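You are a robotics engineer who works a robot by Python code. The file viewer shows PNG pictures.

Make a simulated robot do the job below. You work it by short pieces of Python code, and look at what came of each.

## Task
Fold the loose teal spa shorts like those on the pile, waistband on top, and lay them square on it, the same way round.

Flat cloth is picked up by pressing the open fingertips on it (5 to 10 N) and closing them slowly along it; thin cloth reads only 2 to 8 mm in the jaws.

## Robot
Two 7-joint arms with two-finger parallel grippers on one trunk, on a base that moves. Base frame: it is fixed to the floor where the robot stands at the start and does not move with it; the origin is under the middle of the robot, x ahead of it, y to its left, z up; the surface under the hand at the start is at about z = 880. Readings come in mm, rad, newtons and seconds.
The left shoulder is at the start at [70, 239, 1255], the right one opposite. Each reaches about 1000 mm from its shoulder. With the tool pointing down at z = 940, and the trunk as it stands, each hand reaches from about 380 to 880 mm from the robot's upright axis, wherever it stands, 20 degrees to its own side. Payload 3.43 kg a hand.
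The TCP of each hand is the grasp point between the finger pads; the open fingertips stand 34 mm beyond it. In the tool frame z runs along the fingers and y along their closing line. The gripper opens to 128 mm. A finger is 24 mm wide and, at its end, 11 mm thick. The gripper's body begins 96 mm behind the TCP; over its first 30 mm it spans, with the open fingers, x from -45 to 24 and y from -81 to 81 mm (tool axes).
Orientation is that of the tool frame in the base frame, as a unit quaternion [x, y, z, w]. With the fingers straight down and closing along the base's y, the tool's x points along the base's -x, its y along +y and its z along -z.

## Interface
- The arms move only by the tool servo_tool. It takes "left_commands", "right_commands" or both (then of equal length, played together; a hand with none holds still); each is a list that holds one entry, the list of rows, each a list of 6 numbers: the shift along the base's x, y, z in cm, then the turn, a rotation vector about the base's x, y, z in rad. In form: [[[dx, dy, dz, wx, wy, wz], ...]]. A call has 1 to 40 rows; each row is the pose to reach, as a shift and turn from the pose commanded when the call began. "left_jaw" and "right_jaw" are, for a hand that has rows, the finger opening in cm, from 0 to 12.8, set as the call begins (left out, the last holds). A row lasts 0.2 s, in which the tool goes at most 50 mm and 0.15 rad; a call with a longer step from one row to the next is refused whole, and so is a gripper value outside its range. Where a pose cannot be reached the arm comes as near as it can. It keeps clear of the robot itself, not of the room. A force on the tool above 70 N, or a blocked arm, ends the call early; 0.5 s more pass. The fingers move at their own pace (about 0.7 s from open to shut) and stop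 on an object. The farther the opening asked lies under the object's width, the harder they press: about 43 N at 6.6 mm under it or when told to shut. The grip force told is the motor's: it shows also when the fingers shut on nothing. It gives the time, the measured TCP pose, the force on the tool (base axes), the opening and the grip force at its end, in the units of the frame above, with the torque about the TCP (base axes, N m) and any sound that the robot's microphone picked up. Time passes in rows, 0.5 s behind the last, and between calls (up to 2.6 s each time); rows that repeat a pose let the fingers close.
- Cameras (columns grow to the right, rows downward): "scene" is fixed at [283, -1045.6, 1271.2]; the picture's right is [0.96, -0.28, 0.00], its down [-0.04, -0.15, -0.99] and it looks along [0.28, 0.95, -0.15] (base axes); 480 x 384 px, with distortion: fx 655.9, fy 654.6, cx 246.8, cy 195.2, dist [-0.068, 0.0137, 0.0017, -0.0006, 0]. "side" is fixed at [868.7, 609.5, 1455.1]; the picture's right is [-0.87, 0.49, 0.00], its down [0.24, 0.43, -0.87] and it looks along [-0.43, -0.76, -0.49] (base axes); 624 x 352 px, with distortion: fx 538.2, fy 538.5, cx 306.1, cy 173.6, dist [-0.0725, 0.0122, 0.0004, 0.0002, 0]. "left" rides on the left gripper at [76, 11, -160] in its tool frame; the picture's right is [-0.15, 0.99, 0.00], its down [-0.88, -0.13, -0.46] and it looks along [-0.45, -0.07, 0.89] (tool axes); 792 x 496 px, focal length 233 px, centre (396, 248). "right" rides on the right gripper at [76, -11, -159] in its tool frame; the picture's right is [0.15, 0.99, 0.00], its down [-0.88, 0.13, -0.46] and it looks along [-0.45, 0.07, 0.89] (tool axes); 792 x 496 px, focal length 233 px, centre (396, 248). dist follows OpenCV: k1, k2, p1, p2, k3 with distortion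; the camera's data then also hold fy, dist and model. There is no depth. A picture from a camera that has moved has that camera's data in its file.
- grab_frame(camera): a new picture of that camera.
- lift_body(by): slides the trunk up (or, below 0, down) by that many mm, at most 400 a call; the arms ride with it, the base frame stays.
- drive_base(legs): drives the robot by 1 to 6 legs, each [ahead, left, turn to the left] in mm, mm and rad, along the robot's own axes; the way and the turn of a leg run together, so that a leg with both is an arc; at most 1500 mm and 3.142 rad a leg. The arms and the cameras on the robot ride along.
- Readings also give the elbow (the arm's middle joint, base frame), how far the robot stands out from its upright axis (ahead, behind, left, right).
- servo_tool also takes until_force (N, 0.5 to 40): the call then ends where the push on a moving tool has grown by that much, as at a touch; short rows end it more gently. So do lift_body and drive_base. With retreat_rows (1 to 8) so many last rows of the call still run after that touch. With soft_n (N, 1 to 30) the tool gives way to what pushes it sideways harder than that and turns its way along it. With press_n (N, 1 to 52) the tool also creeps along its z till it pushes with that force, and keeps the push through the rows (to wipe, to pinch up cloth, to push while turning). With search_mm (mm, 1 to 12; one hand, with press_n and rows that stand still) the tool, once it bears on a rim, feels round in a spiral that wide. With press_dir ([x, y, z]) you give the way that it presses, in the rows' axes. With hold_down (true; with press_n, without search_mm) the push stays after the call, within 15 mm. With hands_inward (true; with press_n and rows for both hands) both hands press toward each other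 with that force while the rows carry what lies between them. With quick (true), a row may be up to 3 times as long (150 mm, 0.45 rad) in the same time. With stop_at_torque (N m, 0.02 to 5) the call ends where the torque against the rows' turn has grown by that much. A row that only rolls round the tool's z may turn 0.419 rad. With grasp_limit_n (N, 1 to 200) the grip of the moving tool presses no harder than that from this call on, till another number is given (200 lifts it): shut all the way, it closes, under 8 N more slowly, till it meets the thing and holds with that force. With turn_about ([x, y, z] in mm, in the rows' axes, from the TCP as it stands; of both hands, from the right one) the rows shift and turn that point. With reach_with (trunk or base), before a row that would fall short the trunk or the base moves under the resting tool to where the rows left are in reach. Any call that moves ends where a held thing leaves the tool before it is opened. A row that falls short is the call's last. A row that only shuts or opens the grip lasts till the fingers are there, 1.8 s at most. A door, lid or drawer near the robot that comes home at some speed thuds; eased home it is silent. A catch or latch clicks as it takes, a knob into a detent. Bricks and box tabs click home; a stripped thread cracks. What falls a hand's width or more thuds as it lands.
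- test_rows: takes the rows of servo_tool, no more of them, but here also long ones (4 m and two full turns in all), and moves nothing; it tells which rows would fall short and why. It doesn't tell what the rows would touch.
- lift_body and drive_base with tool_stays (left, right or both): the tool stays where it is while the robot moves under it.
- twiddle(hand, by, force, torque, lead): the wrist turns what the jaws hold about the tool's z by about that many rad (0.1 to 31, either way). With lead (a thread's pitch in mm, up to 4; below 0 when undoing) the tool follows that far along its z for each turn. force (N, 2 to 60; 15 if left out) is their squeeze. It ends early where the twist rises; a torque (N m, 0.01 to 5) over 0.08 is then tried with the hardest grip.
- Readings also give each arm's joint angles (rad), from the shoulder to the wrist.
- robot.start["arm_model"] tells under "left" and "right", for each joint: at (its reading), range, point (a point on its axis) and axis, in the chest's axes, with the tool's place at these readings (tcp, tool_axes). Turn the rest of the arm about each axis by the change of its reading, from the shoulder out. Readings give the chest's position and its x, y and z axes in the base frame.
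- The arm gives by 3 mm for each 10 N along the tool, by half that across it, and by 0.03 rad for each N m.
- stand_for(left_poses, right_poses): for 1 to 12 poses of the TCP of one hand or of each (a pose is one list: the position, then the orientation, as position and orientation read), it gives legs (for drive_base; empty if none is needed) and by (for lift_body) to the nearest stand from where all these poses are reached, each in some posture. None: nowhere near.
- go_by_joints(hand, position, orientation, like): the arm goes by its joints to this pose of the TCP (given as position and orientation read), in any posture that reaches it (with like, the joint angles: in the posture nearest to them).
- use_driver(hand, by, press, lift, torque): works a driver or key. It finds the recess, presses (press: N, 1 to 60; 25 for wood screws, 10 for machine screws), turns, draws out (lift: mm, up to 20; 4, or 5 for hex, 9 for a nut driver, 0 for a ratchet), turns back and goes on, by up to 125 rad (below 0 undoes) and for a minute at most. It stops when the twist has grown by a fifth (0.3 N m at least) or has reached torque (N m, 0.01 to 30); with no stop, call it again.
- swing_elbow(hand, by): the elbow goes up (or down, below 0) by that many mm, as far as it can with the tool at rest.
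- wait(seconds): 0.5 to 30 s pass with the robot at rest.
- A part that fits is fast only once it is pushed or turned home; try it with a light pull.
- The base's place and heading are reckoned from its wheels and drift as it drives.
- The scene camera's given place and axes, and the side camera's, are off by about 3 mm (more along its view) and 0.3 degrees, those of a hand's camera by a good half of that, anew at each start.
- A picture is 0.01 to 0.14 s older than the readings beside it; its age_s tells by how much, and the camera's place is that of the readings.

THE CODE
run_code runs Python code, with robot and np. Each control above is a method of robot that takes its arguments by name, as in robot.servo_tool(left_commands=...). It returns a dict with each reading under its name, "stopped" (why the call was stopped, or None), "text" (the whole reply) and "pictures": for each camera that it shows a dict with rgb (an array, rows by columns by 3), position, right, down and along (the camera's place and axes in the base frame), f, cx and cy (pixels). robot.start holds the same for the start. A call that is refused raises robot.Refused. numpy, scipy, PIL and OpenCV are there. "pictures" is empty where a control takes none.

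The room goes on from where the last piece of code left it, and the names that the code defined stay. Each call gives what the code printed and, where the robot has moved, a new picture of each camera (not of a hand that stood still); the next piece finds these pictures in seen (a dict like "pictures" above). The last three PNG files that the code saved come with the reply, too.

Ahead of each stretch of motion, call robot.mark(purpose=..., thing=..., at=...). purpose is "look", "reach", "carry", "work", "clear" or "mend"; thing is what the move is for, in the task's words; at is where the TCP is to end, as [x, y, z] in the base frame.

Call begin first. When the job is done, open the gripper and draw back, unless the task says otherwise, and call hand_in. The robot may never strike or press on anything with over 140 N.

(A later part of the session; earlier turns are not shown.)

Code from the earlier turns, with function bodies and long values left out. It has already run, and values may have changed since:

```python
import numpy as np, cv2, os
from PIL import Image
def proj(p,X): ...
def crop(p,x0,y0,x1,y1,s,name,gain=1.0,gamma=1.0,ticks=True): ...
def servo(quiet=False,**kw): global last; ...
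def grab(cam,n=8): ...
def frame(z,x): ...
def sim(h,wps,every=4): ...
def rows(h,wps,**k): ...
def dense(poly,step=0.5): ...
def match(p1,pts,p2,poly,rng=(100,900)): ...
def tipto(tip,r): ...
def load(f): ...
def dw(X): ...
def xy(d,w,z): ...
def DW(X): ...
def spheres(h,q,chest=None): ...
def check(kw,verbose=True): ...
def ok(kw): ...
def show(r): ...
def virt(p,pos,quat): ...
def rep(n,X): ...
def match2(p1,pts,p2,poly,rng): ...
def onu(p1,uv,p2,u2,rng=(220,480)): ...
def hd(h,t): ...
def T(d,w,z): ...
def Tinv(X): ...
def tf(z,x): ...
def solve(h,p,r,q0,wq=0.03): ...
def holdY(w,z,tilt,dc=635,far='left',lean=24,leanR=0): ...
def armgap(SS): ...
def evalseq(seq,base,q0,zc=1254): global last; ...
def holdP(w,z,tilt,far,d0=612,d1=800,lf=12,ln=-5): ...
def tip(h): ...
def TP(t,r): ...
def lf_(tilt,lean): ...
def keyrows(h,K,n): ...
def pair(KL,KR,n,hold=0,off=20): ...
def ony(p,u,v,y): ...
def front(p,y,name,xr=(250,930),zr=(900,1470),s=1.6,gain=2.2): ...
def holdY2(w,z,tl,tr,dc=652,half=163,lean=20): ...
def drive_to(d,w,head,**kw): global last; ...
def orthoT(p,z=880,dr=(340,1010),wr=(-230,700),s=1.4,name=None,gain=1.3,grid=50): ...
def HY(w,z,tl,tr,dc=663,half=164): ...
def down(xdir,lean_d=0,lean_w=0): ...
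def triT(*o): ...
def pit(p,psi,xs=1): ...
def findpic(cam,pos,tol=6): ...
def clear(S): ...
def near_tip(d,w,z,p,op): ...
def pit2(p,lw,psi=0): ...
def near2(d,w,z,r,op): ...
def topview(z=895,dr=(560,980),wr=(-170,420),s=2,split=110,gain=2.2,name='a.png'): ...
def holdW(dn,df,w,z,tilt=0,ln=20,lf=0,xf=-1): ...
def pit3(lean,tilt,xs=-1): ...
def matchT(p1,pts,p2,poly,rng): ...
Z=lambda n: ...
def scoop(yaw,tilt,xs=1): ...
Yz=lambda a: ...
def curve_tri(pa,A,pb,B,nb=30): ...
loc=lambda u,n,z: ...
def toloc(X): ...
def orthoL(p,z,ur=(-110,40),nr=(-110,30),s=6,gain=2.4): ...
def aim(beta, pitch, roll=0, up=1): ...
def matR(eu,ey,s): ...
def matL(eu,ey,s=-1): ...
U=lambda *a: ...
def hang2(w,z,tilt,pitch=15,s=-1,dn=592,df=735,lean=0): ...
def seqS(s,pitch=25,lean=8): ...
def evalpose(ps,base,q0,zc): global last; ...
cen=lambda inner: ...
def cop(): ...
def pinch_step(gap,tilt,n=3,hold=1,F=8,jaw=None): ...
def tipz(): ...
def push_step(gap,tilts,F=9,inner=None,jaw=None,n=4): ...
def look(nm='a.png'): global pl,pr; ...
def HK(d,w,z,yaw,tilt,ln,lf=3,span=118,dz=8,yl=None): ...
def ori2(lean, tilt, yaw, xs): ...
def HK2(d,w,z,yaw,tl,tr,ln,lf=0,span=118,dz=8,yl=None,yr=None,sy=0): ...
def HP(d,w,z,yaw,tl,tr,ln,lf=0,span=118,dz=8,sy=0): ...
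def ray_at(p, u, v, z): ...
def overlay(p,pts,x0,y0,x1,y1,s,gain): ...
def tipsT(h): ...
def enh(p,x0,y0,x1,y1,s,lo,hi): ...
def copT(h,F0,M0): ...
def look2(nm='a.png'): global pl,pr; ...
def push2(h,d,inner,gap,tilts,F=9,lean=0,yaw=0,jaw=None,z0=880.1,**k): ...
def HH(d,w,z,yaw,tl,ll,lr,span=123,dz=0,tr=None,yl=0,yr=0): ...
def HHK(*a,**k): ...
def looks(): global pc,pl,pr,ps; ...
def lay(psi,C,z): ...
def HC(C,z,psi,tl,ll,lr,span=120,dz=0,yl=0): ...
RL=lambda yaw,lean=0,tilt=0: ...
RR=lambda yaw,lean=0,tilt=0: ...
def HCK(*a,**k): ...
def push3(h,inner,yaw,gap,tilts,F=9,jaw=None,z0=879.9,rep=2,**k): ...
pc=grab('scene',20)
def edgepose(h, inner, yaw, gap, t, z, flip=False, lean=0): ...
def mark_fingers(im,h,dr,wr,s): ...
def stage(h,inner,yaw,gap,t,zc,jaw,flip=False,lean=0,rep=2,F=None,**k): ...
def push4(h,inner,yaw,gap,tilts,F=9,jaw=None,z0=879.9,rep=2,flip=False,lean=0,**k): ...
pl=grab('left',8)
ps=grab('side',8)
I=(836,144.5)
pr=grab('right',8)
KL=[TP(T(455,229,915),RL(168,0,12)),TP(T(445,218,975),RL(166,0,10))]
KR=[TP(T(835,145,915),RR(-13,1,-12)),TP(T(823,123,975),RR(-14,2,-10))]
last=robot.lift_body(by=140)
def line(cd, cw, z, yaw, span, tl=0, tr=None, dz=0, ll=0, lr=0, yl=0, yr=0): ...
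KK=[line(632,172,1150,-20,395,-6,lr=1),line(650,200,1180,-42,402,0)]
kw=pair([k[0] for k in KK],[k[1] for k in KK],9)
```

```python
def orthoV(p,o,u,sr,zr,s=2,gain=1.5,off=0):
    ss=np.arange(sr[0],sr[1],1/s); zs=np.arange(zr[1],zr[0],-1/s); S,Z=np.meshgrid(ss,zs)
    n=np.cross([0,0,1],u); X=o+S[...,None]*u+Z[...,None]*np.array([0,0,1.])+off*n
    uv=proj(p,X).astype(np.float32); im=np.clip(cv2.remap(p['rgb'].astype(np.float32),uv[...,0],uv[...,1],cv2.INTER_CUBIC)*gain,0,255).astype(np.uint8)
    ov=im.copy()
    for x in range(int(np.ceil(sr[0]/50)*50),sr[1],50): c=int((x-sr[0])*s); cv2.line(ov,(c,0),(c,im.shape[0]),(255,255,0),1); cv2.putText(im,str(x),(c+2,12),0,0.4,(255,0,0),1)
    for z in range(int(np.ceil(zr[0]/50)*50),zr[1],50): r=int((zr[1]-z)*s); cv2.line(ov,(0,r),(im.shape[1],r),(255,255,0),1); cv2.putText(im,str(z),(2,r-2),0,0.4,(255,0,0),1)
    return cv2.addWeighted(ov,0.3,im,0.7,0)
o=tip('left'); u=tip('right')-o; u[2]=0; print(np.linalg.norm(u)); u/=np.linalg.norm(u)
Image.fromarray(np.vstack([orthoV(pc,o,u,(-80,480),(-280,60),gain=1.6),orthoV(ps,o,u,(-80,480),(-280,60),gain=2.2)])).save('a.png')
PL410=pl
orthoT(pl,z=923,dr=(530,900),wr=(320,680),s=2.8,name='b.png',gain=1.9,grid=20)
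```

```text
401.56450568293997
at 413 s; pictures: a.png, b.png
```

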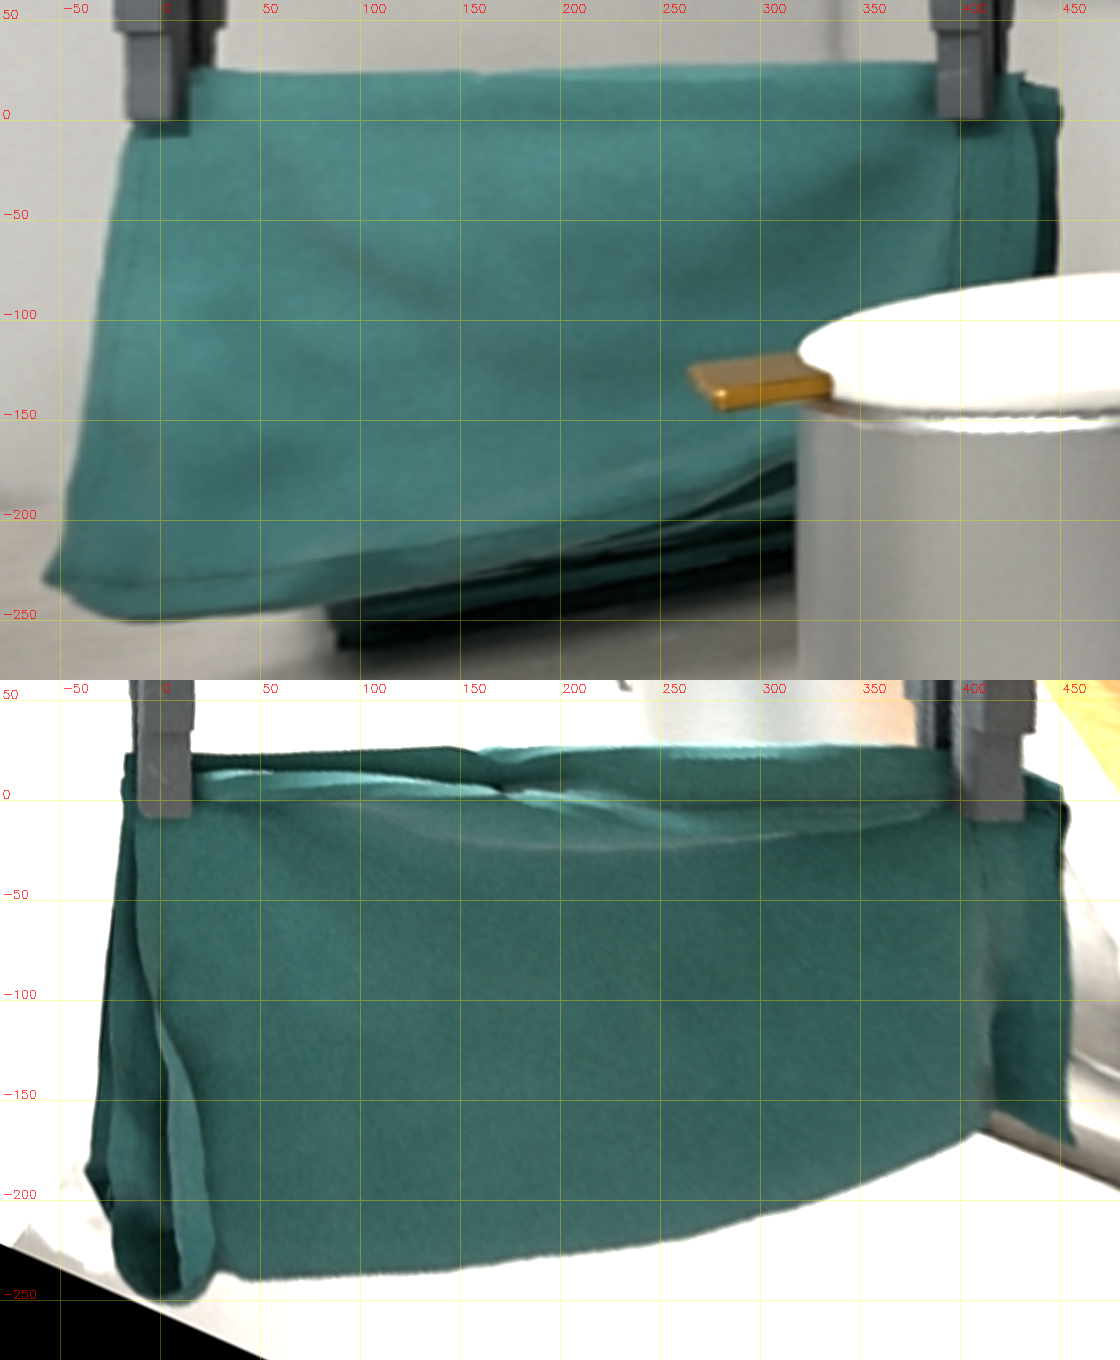

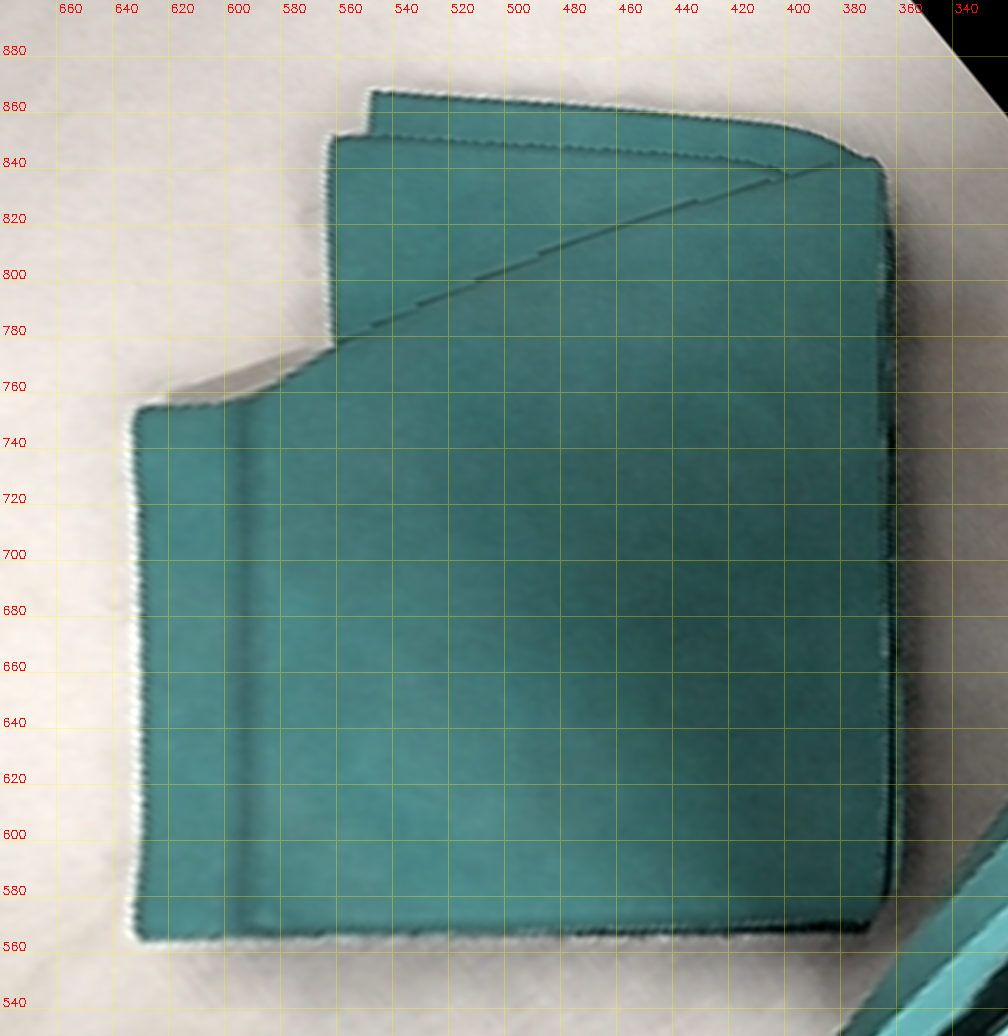

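```python
KK=[line(685,255,1198,-60,400,4),line(765,312,1203,-80,400,13),line(878,332,1197,-90,400,22)]
kw=pair([k[0] for k in KK],[k[1] for k in KK],17)
print(ok(kw))
B=(24,196,-2.3); q0={'left':last['left_joint angles'],'right':last['right_joint angles']}
seq=[]
for nm,k in [('k1',KK[0]),('k2',KK[1]),('k3',KK[2]),('l1',line(810,332,1141,-90,400,24)),('l2',line(700,334,1050,-90,396,26,dz=-20)),('l3',line(615,338,935,-90,388,26,dz=-43)),('l3b',line(615,338,935,-90,388,26,dz=-43,yr=8)),('rel',line(560,338,938,-90,388,15,dz=-43,yr=8))]:
    seq.append((nm,{h:(x[0]+34*x[1].apply([0,0,1]),x[1]) for h,x in zip(('left','right'),k)},last['chest position'][2]))
evalseq(seq,B,q0)
```

```text
grip distance [402. 401. 400. 400. 400. 400. 400. 401. 400.]
max step 3.67 0.081 total turn 0.91
max step 1.46 0.081 total turn 0.92
('left', 'board') min 58 at row 16 end 58
('right', 'board') min 58 at row 16 end 58
rows 17 arm-arm 229 at 7 ik err {'left': np.float64(0.0), 'right': np.float64(0.0)} {'left': [1.66, 0.34, -1.62, 0.84, -1.63, 1.25, -1.21], 'right': [1.75, 0.43, -1.77, 1.22, -1.69, 1.29, 2.55]}
every row is in reach
True
k1: l q[1.8, 0.6, -1.7, 1.8, -1.5, 1.5, 0.1] e0/0.00 board313 | r q[1.8, 0.6, -1.7, 1.3, -1.4, 1.5, 1.9] e0/0.00 cupboard94 | arms 244 hands 231
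k2: l q[1.8, 0.6, -1.7, 1.4, -1.6, 1.4, -0.7] e0/0.00 board184 | r q[1.8, 0.5, -1.7, 1.4, -1.6, 1.4, 2.4] e0/0.00 cupboard102 | arms 244 hands 231
k3: l q[1.7, 0.3, -1.7, 0.8, -1.6, 1.2, -1.2] e0/0.00 board58 | r q[1.7, 0.4, -1.8, 1.2, -1.7, 1.3, 2.5] e0/0.00 board58 | arms 244 hands 231
l1: l q[1.6, 0.5, -1.7, 1.3, -1.7, 1.1, -0.9] e0/0.00 board132 | r q[1.7, 0.5, -1.8, 1.6, -1.9, 1.3, 2.8] e0/0.00 cupboard99 | arms 244 hands 231
l2: l q[1.5, 0.8, -1.7, 1.8, -2.1, 1.1, -0.6] e0/0.00 pile199 | r q[1.1, 0.6, -1.3, 1.9, -2.4, 1.6, 3.0] e0/0.00 tab106 | arms 236 hands 223
l3: l q[1.3, 0.8, -1.8, 1.9, -2.4, 1.0, -0.4] e0/0.00 pile99 | r q[0.7, 0.6, -1.2, 2.0, -2.7, 1.6, 3.0] e0/0.00 table86 | arms 226 hands 213
l3b: l q[1.3, 0.8, -1.8, 1.9, -2.4, 1.0, -0.4] e0/0.00 pile99 | r q[0.7, 0.6, -1.3, 2.0, -2.7, 1.5, 2.8] e0/0.00 table86 | arms 242 hands 229
rel: l q[1.3, 0.9, -1.8, 2.0, -2.1, 1.1, -0.4] e0/0.00 pile126 | r q[0.7, 0.6, -1.2, 2.0, -2.5, 1.6, 2.9] e0/0.00 table108 | arms 235 hands 222
at 413 s; pictures: scene, side
```

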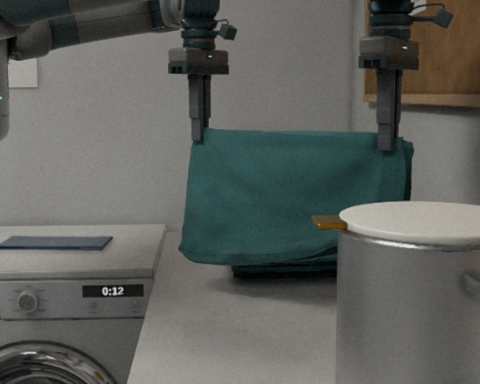

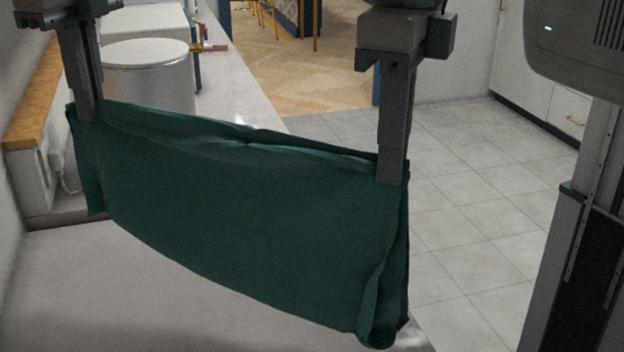

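```python
robot.mark(purpose='carry',thing='spa shorts, over the far edge of the pile',at=T(865,532,1229).tolist())
servo(**kw)
looks()
crop(pc,250,100,480,384,3.5,'c.png',gain=1.5); Image.fromarray(np.clip(pr['rgb']*1.6,0,255).astype(np.uint8)).resize((1188,744),Image.BICUBIC).save('a.png'); Image.fromarray(np.clip(pl['rgb']*1.6,0,255).astype(np.uint8)).resize((1188,744),Image.BICUBIC).save('b.png')
```

```text
t 416.7 stopped None
left [953.5, 352.3, 1228.1] [-0.623, 0.759, -0.146, 0.119] F [0.2, -1.4, -2.4] w 4.8 43.0 elbow [558.0, 523.0, 1433.0] q [1.667, 0.353, -1.613, 0.874, -1.635, 1.262, -1.187]
right [874.9, -40.4, 1227.3] [-0.626, 0.757, -0.145, 0.119] F [1.2, 1.2, -0.2] w 6.6 35.6 elbow [511.0, -226.0, 1461.0] q [1.749, 0.442, -1.752, 1.243, -1.702, 1.304, 2.552]
at 420 s; pictures: scene, right, left, side, c.png, a.png, b.png
```

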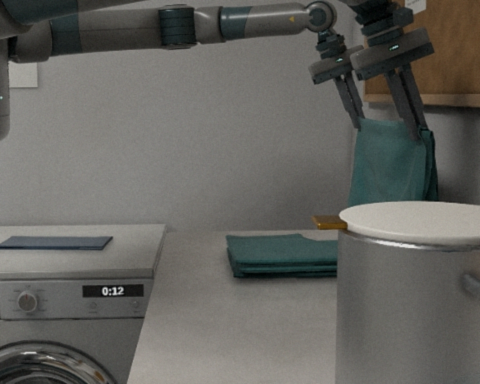

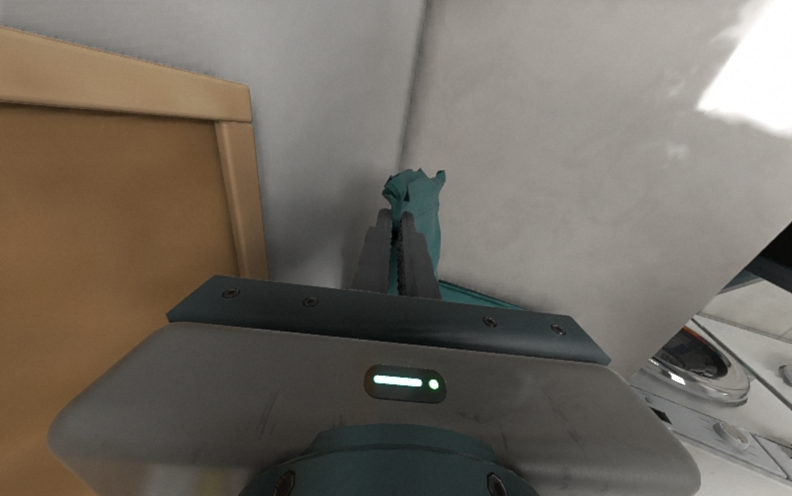

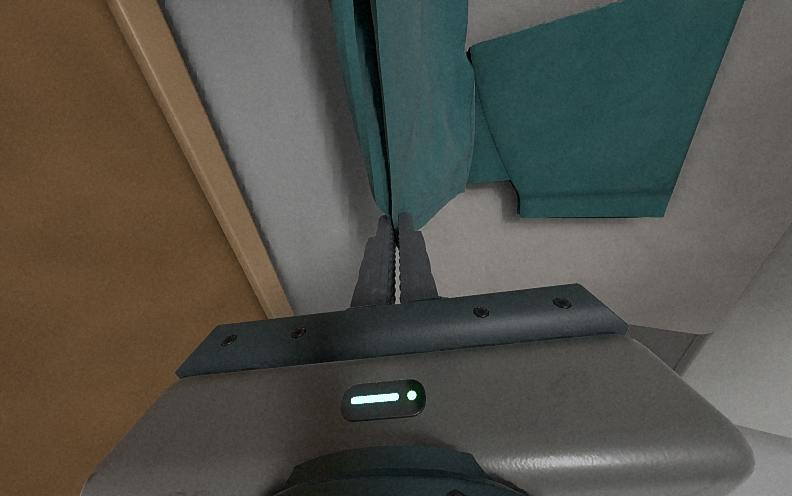

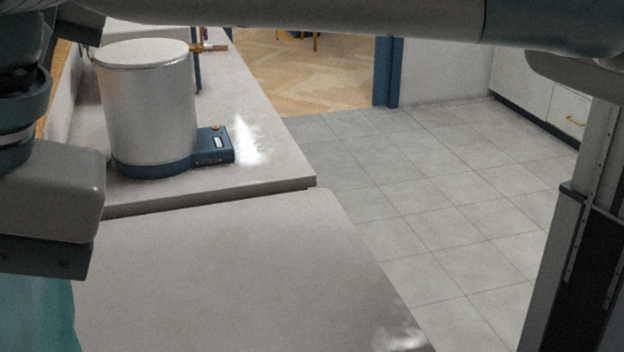

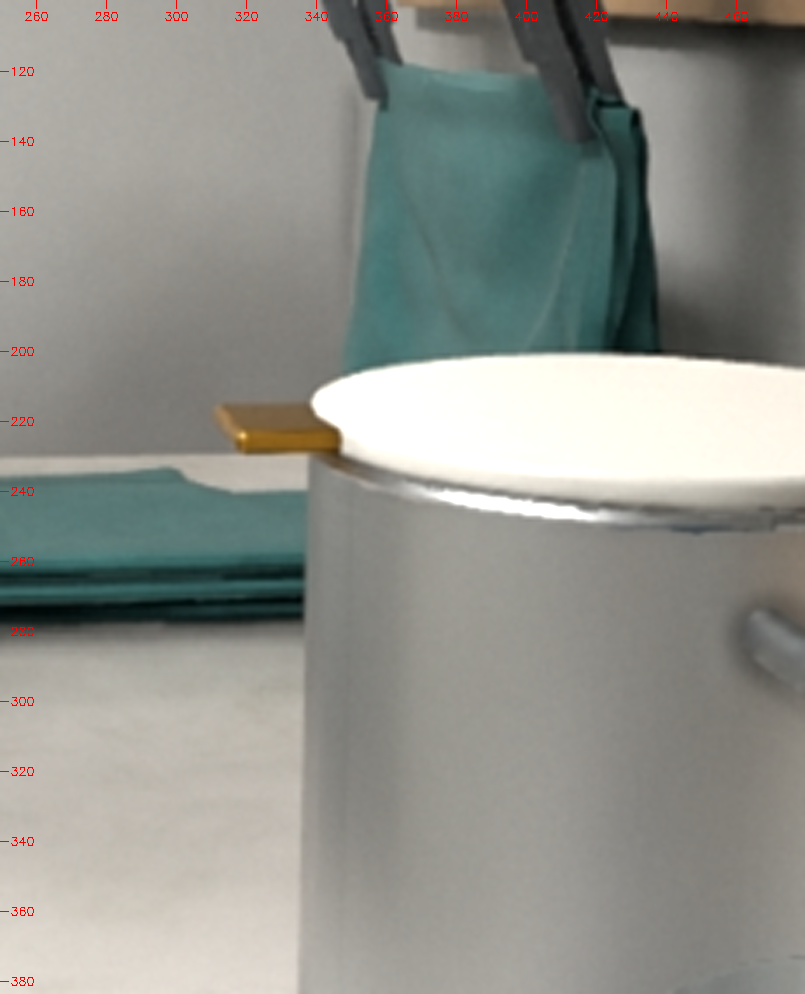

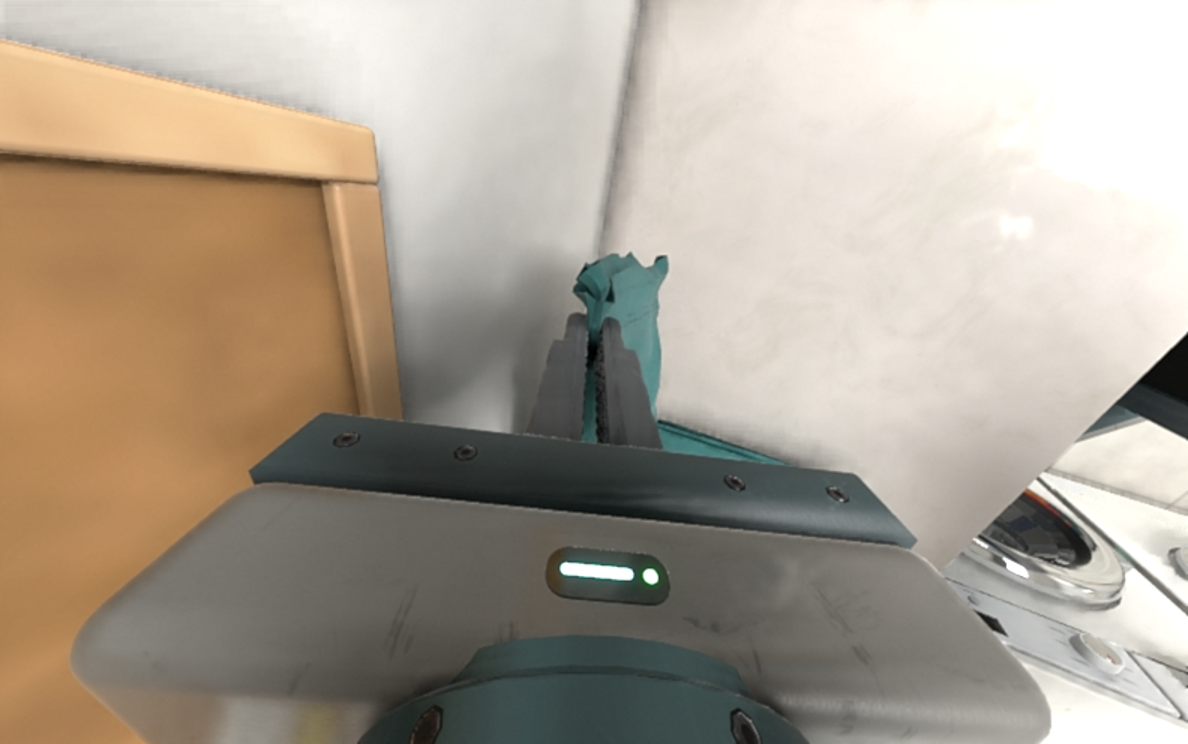

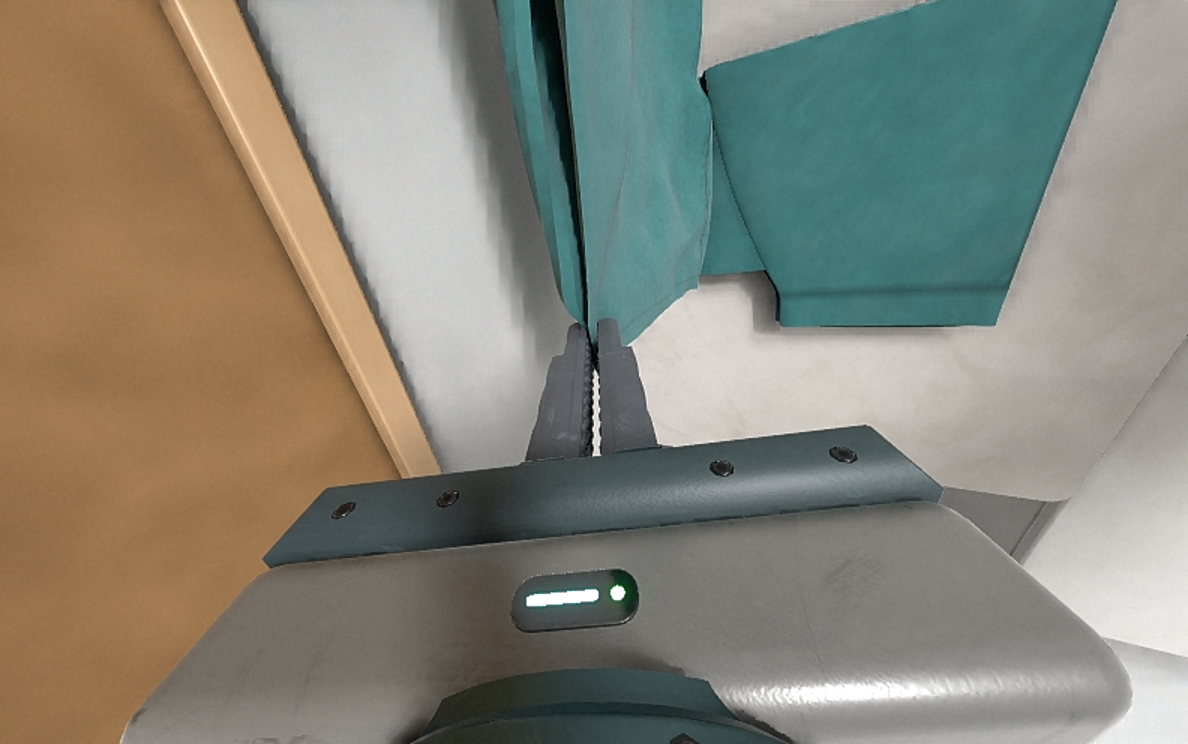

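```python
def rayT(p,u,v,z):
    x=ray_at(p,u,v,z); return Tinv([x[0],x[1],z]).round(1)
print(rayT(pl,465,191,965),rayT(pl,473,110,960),rayT(pl,467,40,975))
robot.mark(purpose='carry',thing='spa shorts, lay the legs on the pile',at=T(735,530,1115).tolist())
KK=[line(862,332,1172,-90,400,23),line(828,332,1152,-90,400,24),line(792,332,1127,-90,400,25,dz=-4),line(752,333,1088,-90,399,25,dz=-10)]
kw=pair([k[0] for k in KK],[k[1] for k in KK],10)
if ok(kw): servo(**kw)
looks()
crop(pc,200,100,480,384,3.5,'c.png',gain=1.5); Image.fromarray(np.clip(pr['rgb']*1.6,0,255).astype(np.uint8)).resize((1188,744),Image.BICUBIC).save('a.png'); Image.fromarray(np.clip(pl['rgb']*1.6,0,255).astype(np.uint8)).resize((1188,744),Image.BICUBIC).save('b.png')
```

```text
[721.3 722.5 965. ] [732.6 603.9 960. ] [754.  527.7 975. ]
grip distance [400. 400. 400. 400. 399.]
max step 2.14 0.009 total turn 0.06
max step 2.29 0.01 total turn 0.06
('left', 'board') min 61 at row 0 end 193
('right', 'board') min 61 at row 0 end 193
rows 10 arm-arm 228 at 9 ik err {'left': np.float64(0.0), 'right': np.float64(0.0)} {'left': [1.56, 0.67, -1.72, 1.58, -1.91, 1.11, -0.72], 'right': [1.52, 0.6, -1.69, 1.79, -2.08, 1.35, 3.0]}
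every row is in reach
t 423.6 stopped None
left [826.7, 378.0, 1120.1] [-0.619, 0.754, -0.168, 0.139] F [0.3, -0.8, -2.0] w 4.8 42.8 elbow [505.0, 652.0, 1392.0] q [1.574, 0.679, -1.737, 1.602, -1.916, 1.103, -0.693]
right [750.2, -13.4, 1110.1] [-0.618, 0.756, -0.168, 0.137] F [1.0, 0.4, -0.2] w 6.6 35.3 elbow [484.0, -287.0, 1376.0] q [1.527, 0.6, -1.695, 1.798, -2.08, 1.356, 3.012]
at 424 s; pictures: scene, right, left, side, c.png, a.png, b.png
```

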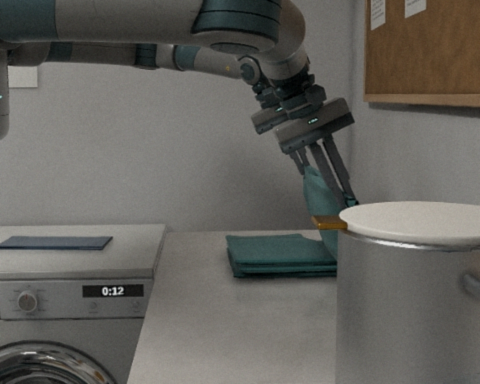

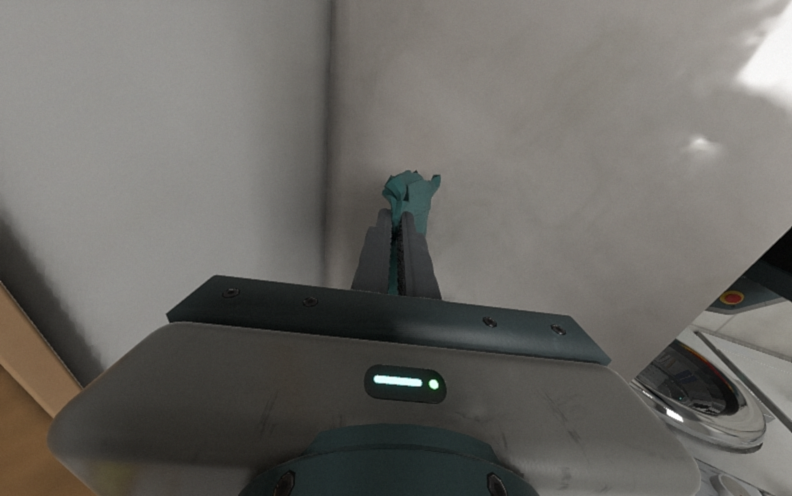

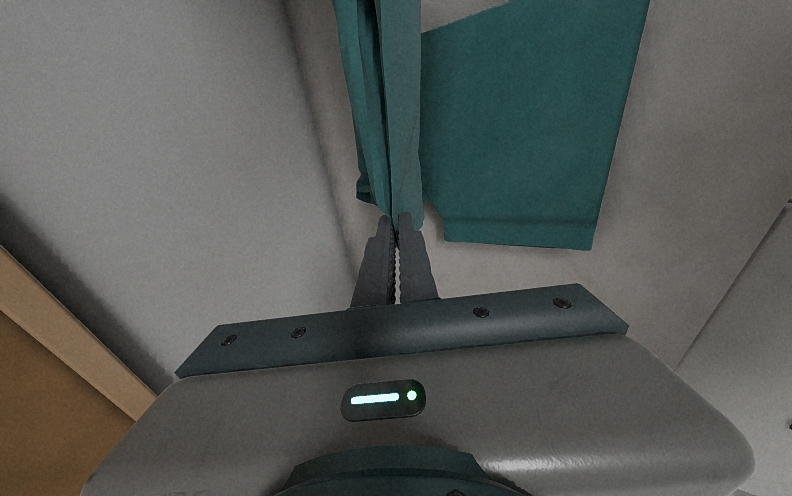

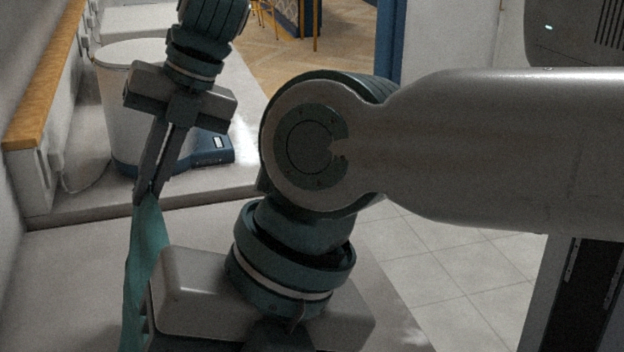

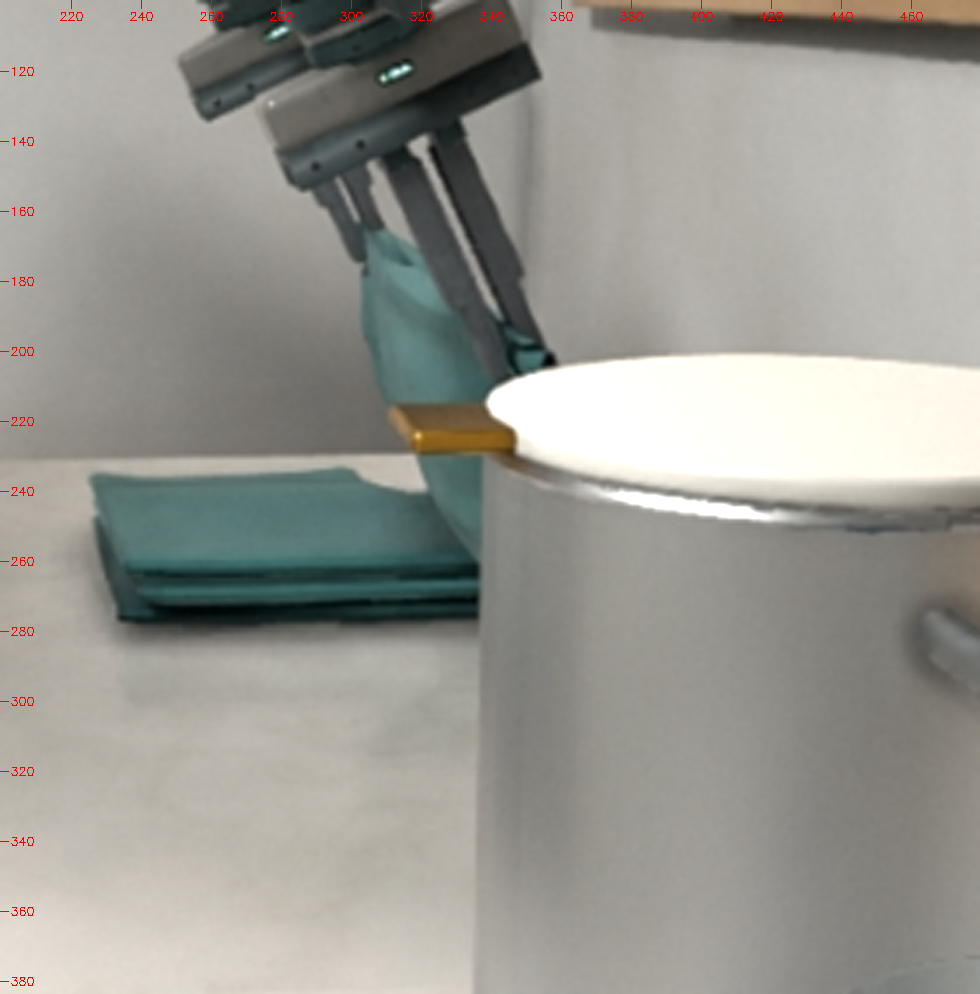

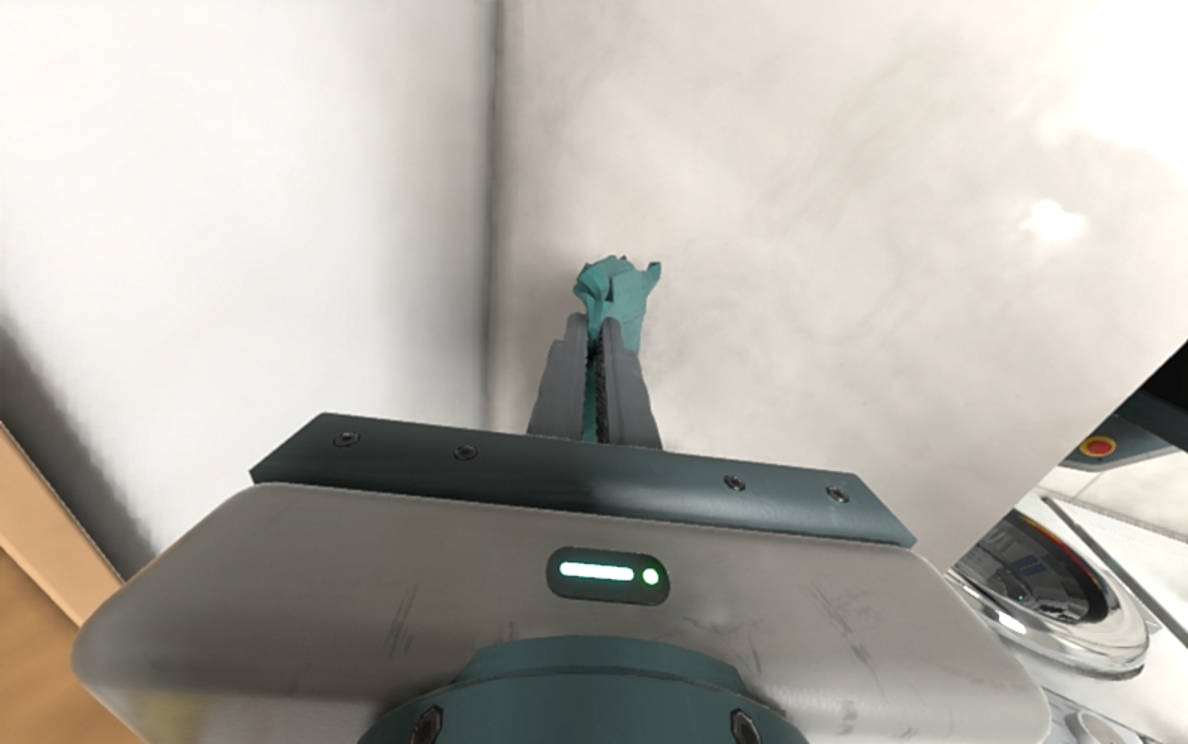

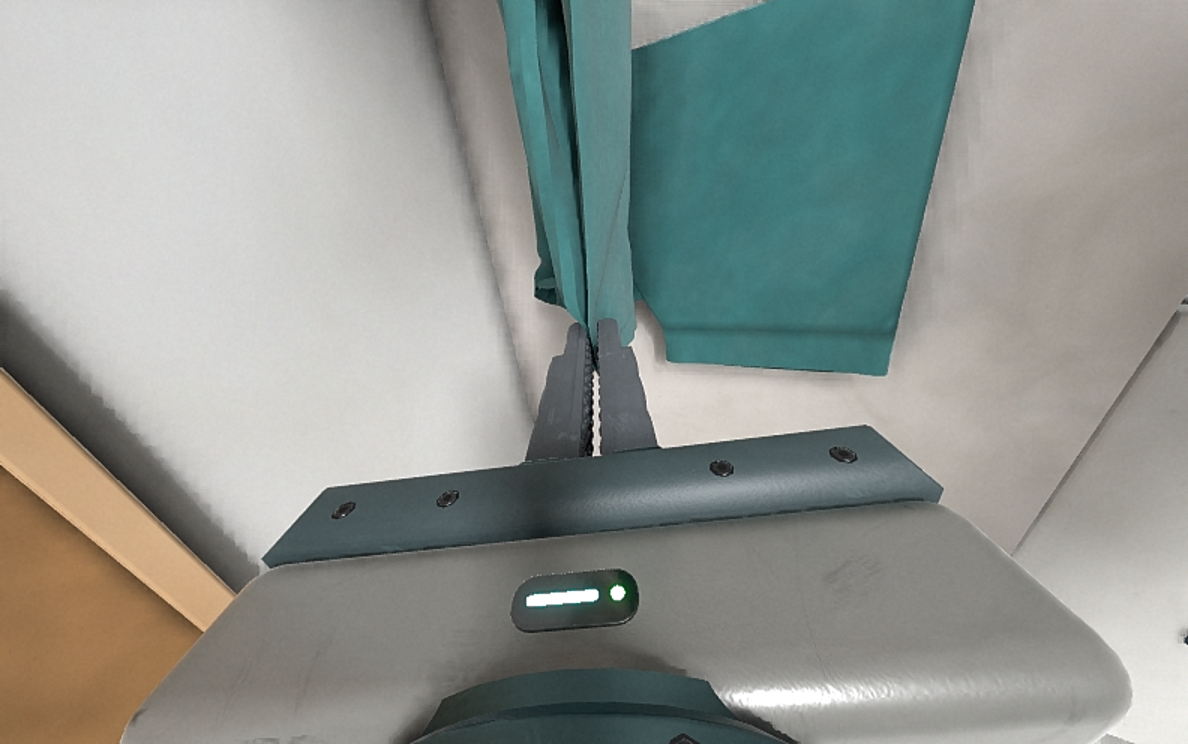

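```python
crop(pr,370,150,470,240,10,'a.png',gain=1.8); crop(ps,90,170,210,352,5,'b.png',gain=1.7); crop(pl,330,120,460,250,7,'c.png',gain=2.0)
for z in (910,925,940): print(z,np.round(ray_at(pr,438,176,z)),np.round(ray_at(pr,410,171,z)))
print(np.round(ray_at(pl,357,197,930)),np.round(ray_at(pl,358,178,930)))
print(last["right joints allow a turn about the tool's z of"])
```

```text
910 [767. 110.] [811. 111.]
925 [763. 108.] [806. 109.]
940 [759. 105.] [800. 107.]
[907. 554.] [896. 522.]
[0.0, -6.283]
at 424 s; pictures: a.png, b.png, c.png
```

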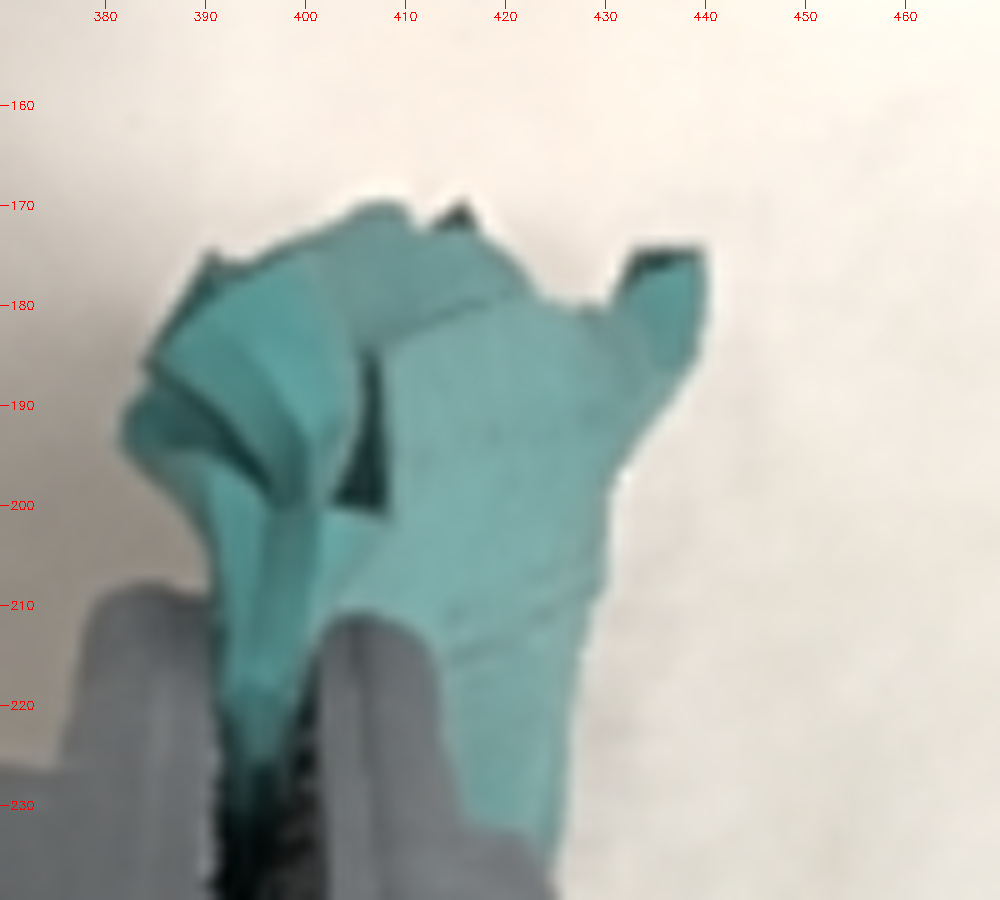

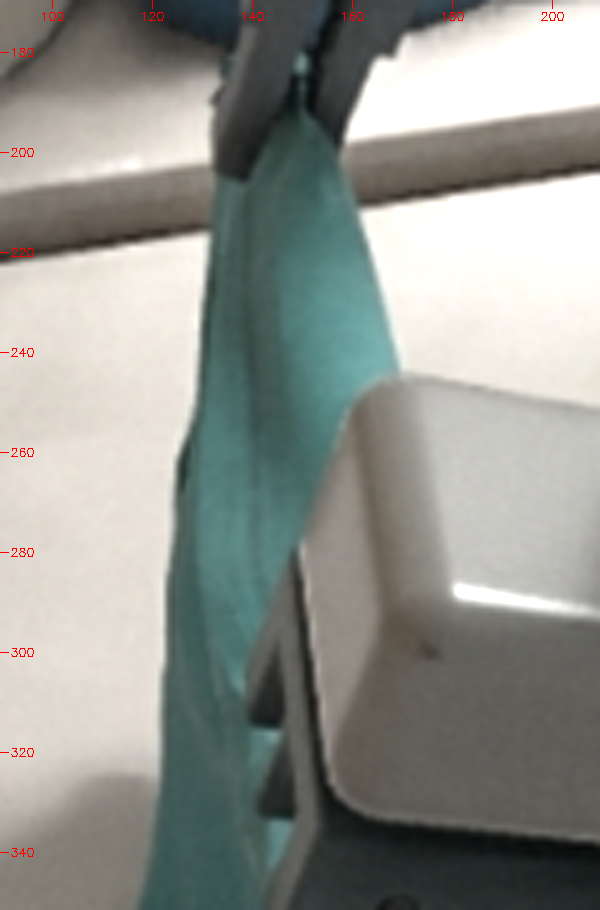

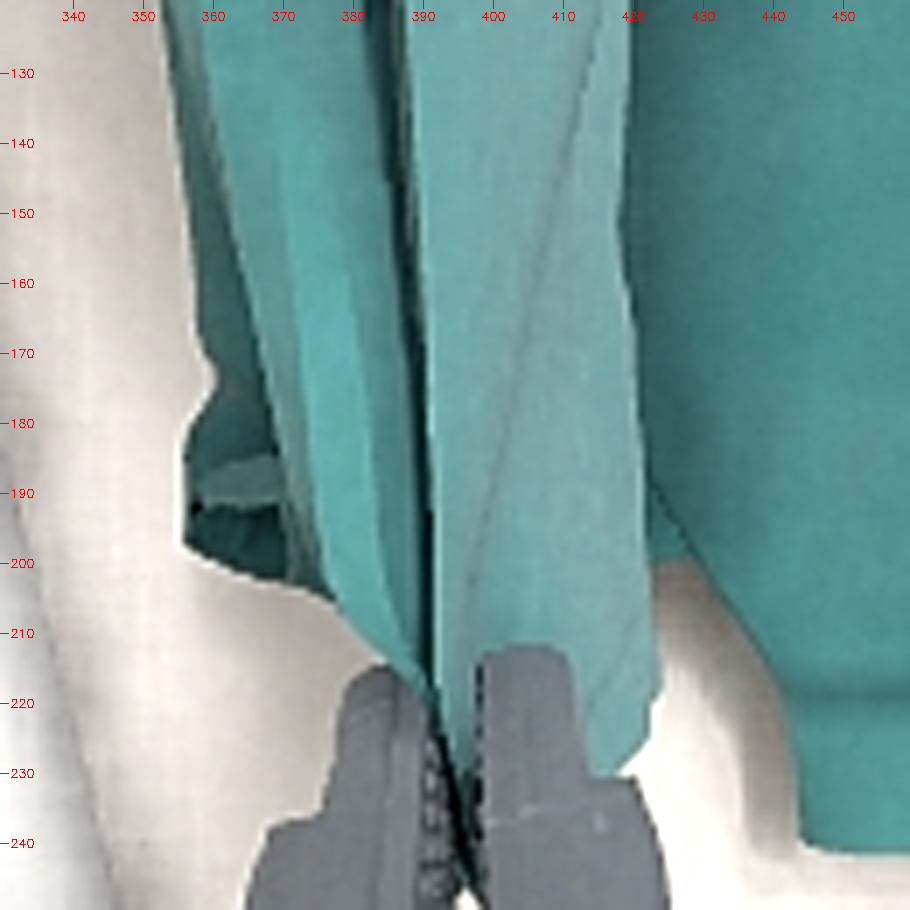

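```python
robot.mark(purpose='carry',thing='spa shorts, lay the legs on the pile',at=T(607,532,970).tolist())
KL=[TP(T(d,532,z),RL(90,0,-25)) for d,z in((737,1070),(702,1036),(667,994),(636,956),(622,940))]
KR=[TP(T(d,w,z),RR(y,0,25)) for d,w,z,y in((756,136,1043,-86),(716,134,1022,-84),(673,134,986,-83),(636,137,938,-83),(620,142,906,-83))]
kw=pair(KL,KR,13)
if ok(kw): servo(**kw)
looks()
crop(pc,200,100,480,384,3.5,'c.png',gain=1.5); orthoT(pr,z=885,dr=(530,930),wr=(40,400),s=2.5,name='a.png',gain=1.6,grid=20); orthoT(pl,z=928,dr=(530,930),wr=(320,680),s=2.5,name='b.png',gain=1.9,grid=20)
```

```text
grip distance [398. 398. 399. 399. 397. 395. 392.]
max step 2.58 0.002 total turn 0.0
max step 2.88 0.027 total turn 0.13
rows 13 arm-arm 226 at 0 ik err {'left': np.float64(0.0), 'right': np.float64(0.0)} {'left': [1.33, 0.82, -1.84, 1.9, -2.32, 1.01, -0.37], 'right': [0.94, 0.62, -1.48, 2.0, -2.58, 1.46, 3.0]}
every row is in reach
t 427.0 stopped None
left [700.4, 402.1, 971.2] [-0.618, 0.755, -0.169, 0.138] F [2.0, 0.0, 1.2] w 4.9 42.8 elbow [456.0, 703.0, 1311.0] q [1.323, 0.826, -1.824, 1.911, -2.332, 1.021, -0.372]
right [621.0, 19.4, 936.8] [-0.662, 0.717, -0.159, 0.147] F [1.9, -0.2, 1.8] w 6.6 35.6 elbow [391.0, -287.0, 1153.0] q [0.831, 0.611, -1.328, 2.011, -2.623, 1.527, 2.915]
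at 427 s; pictures: scene, right, left, side, c.png, a.png, b.png
```

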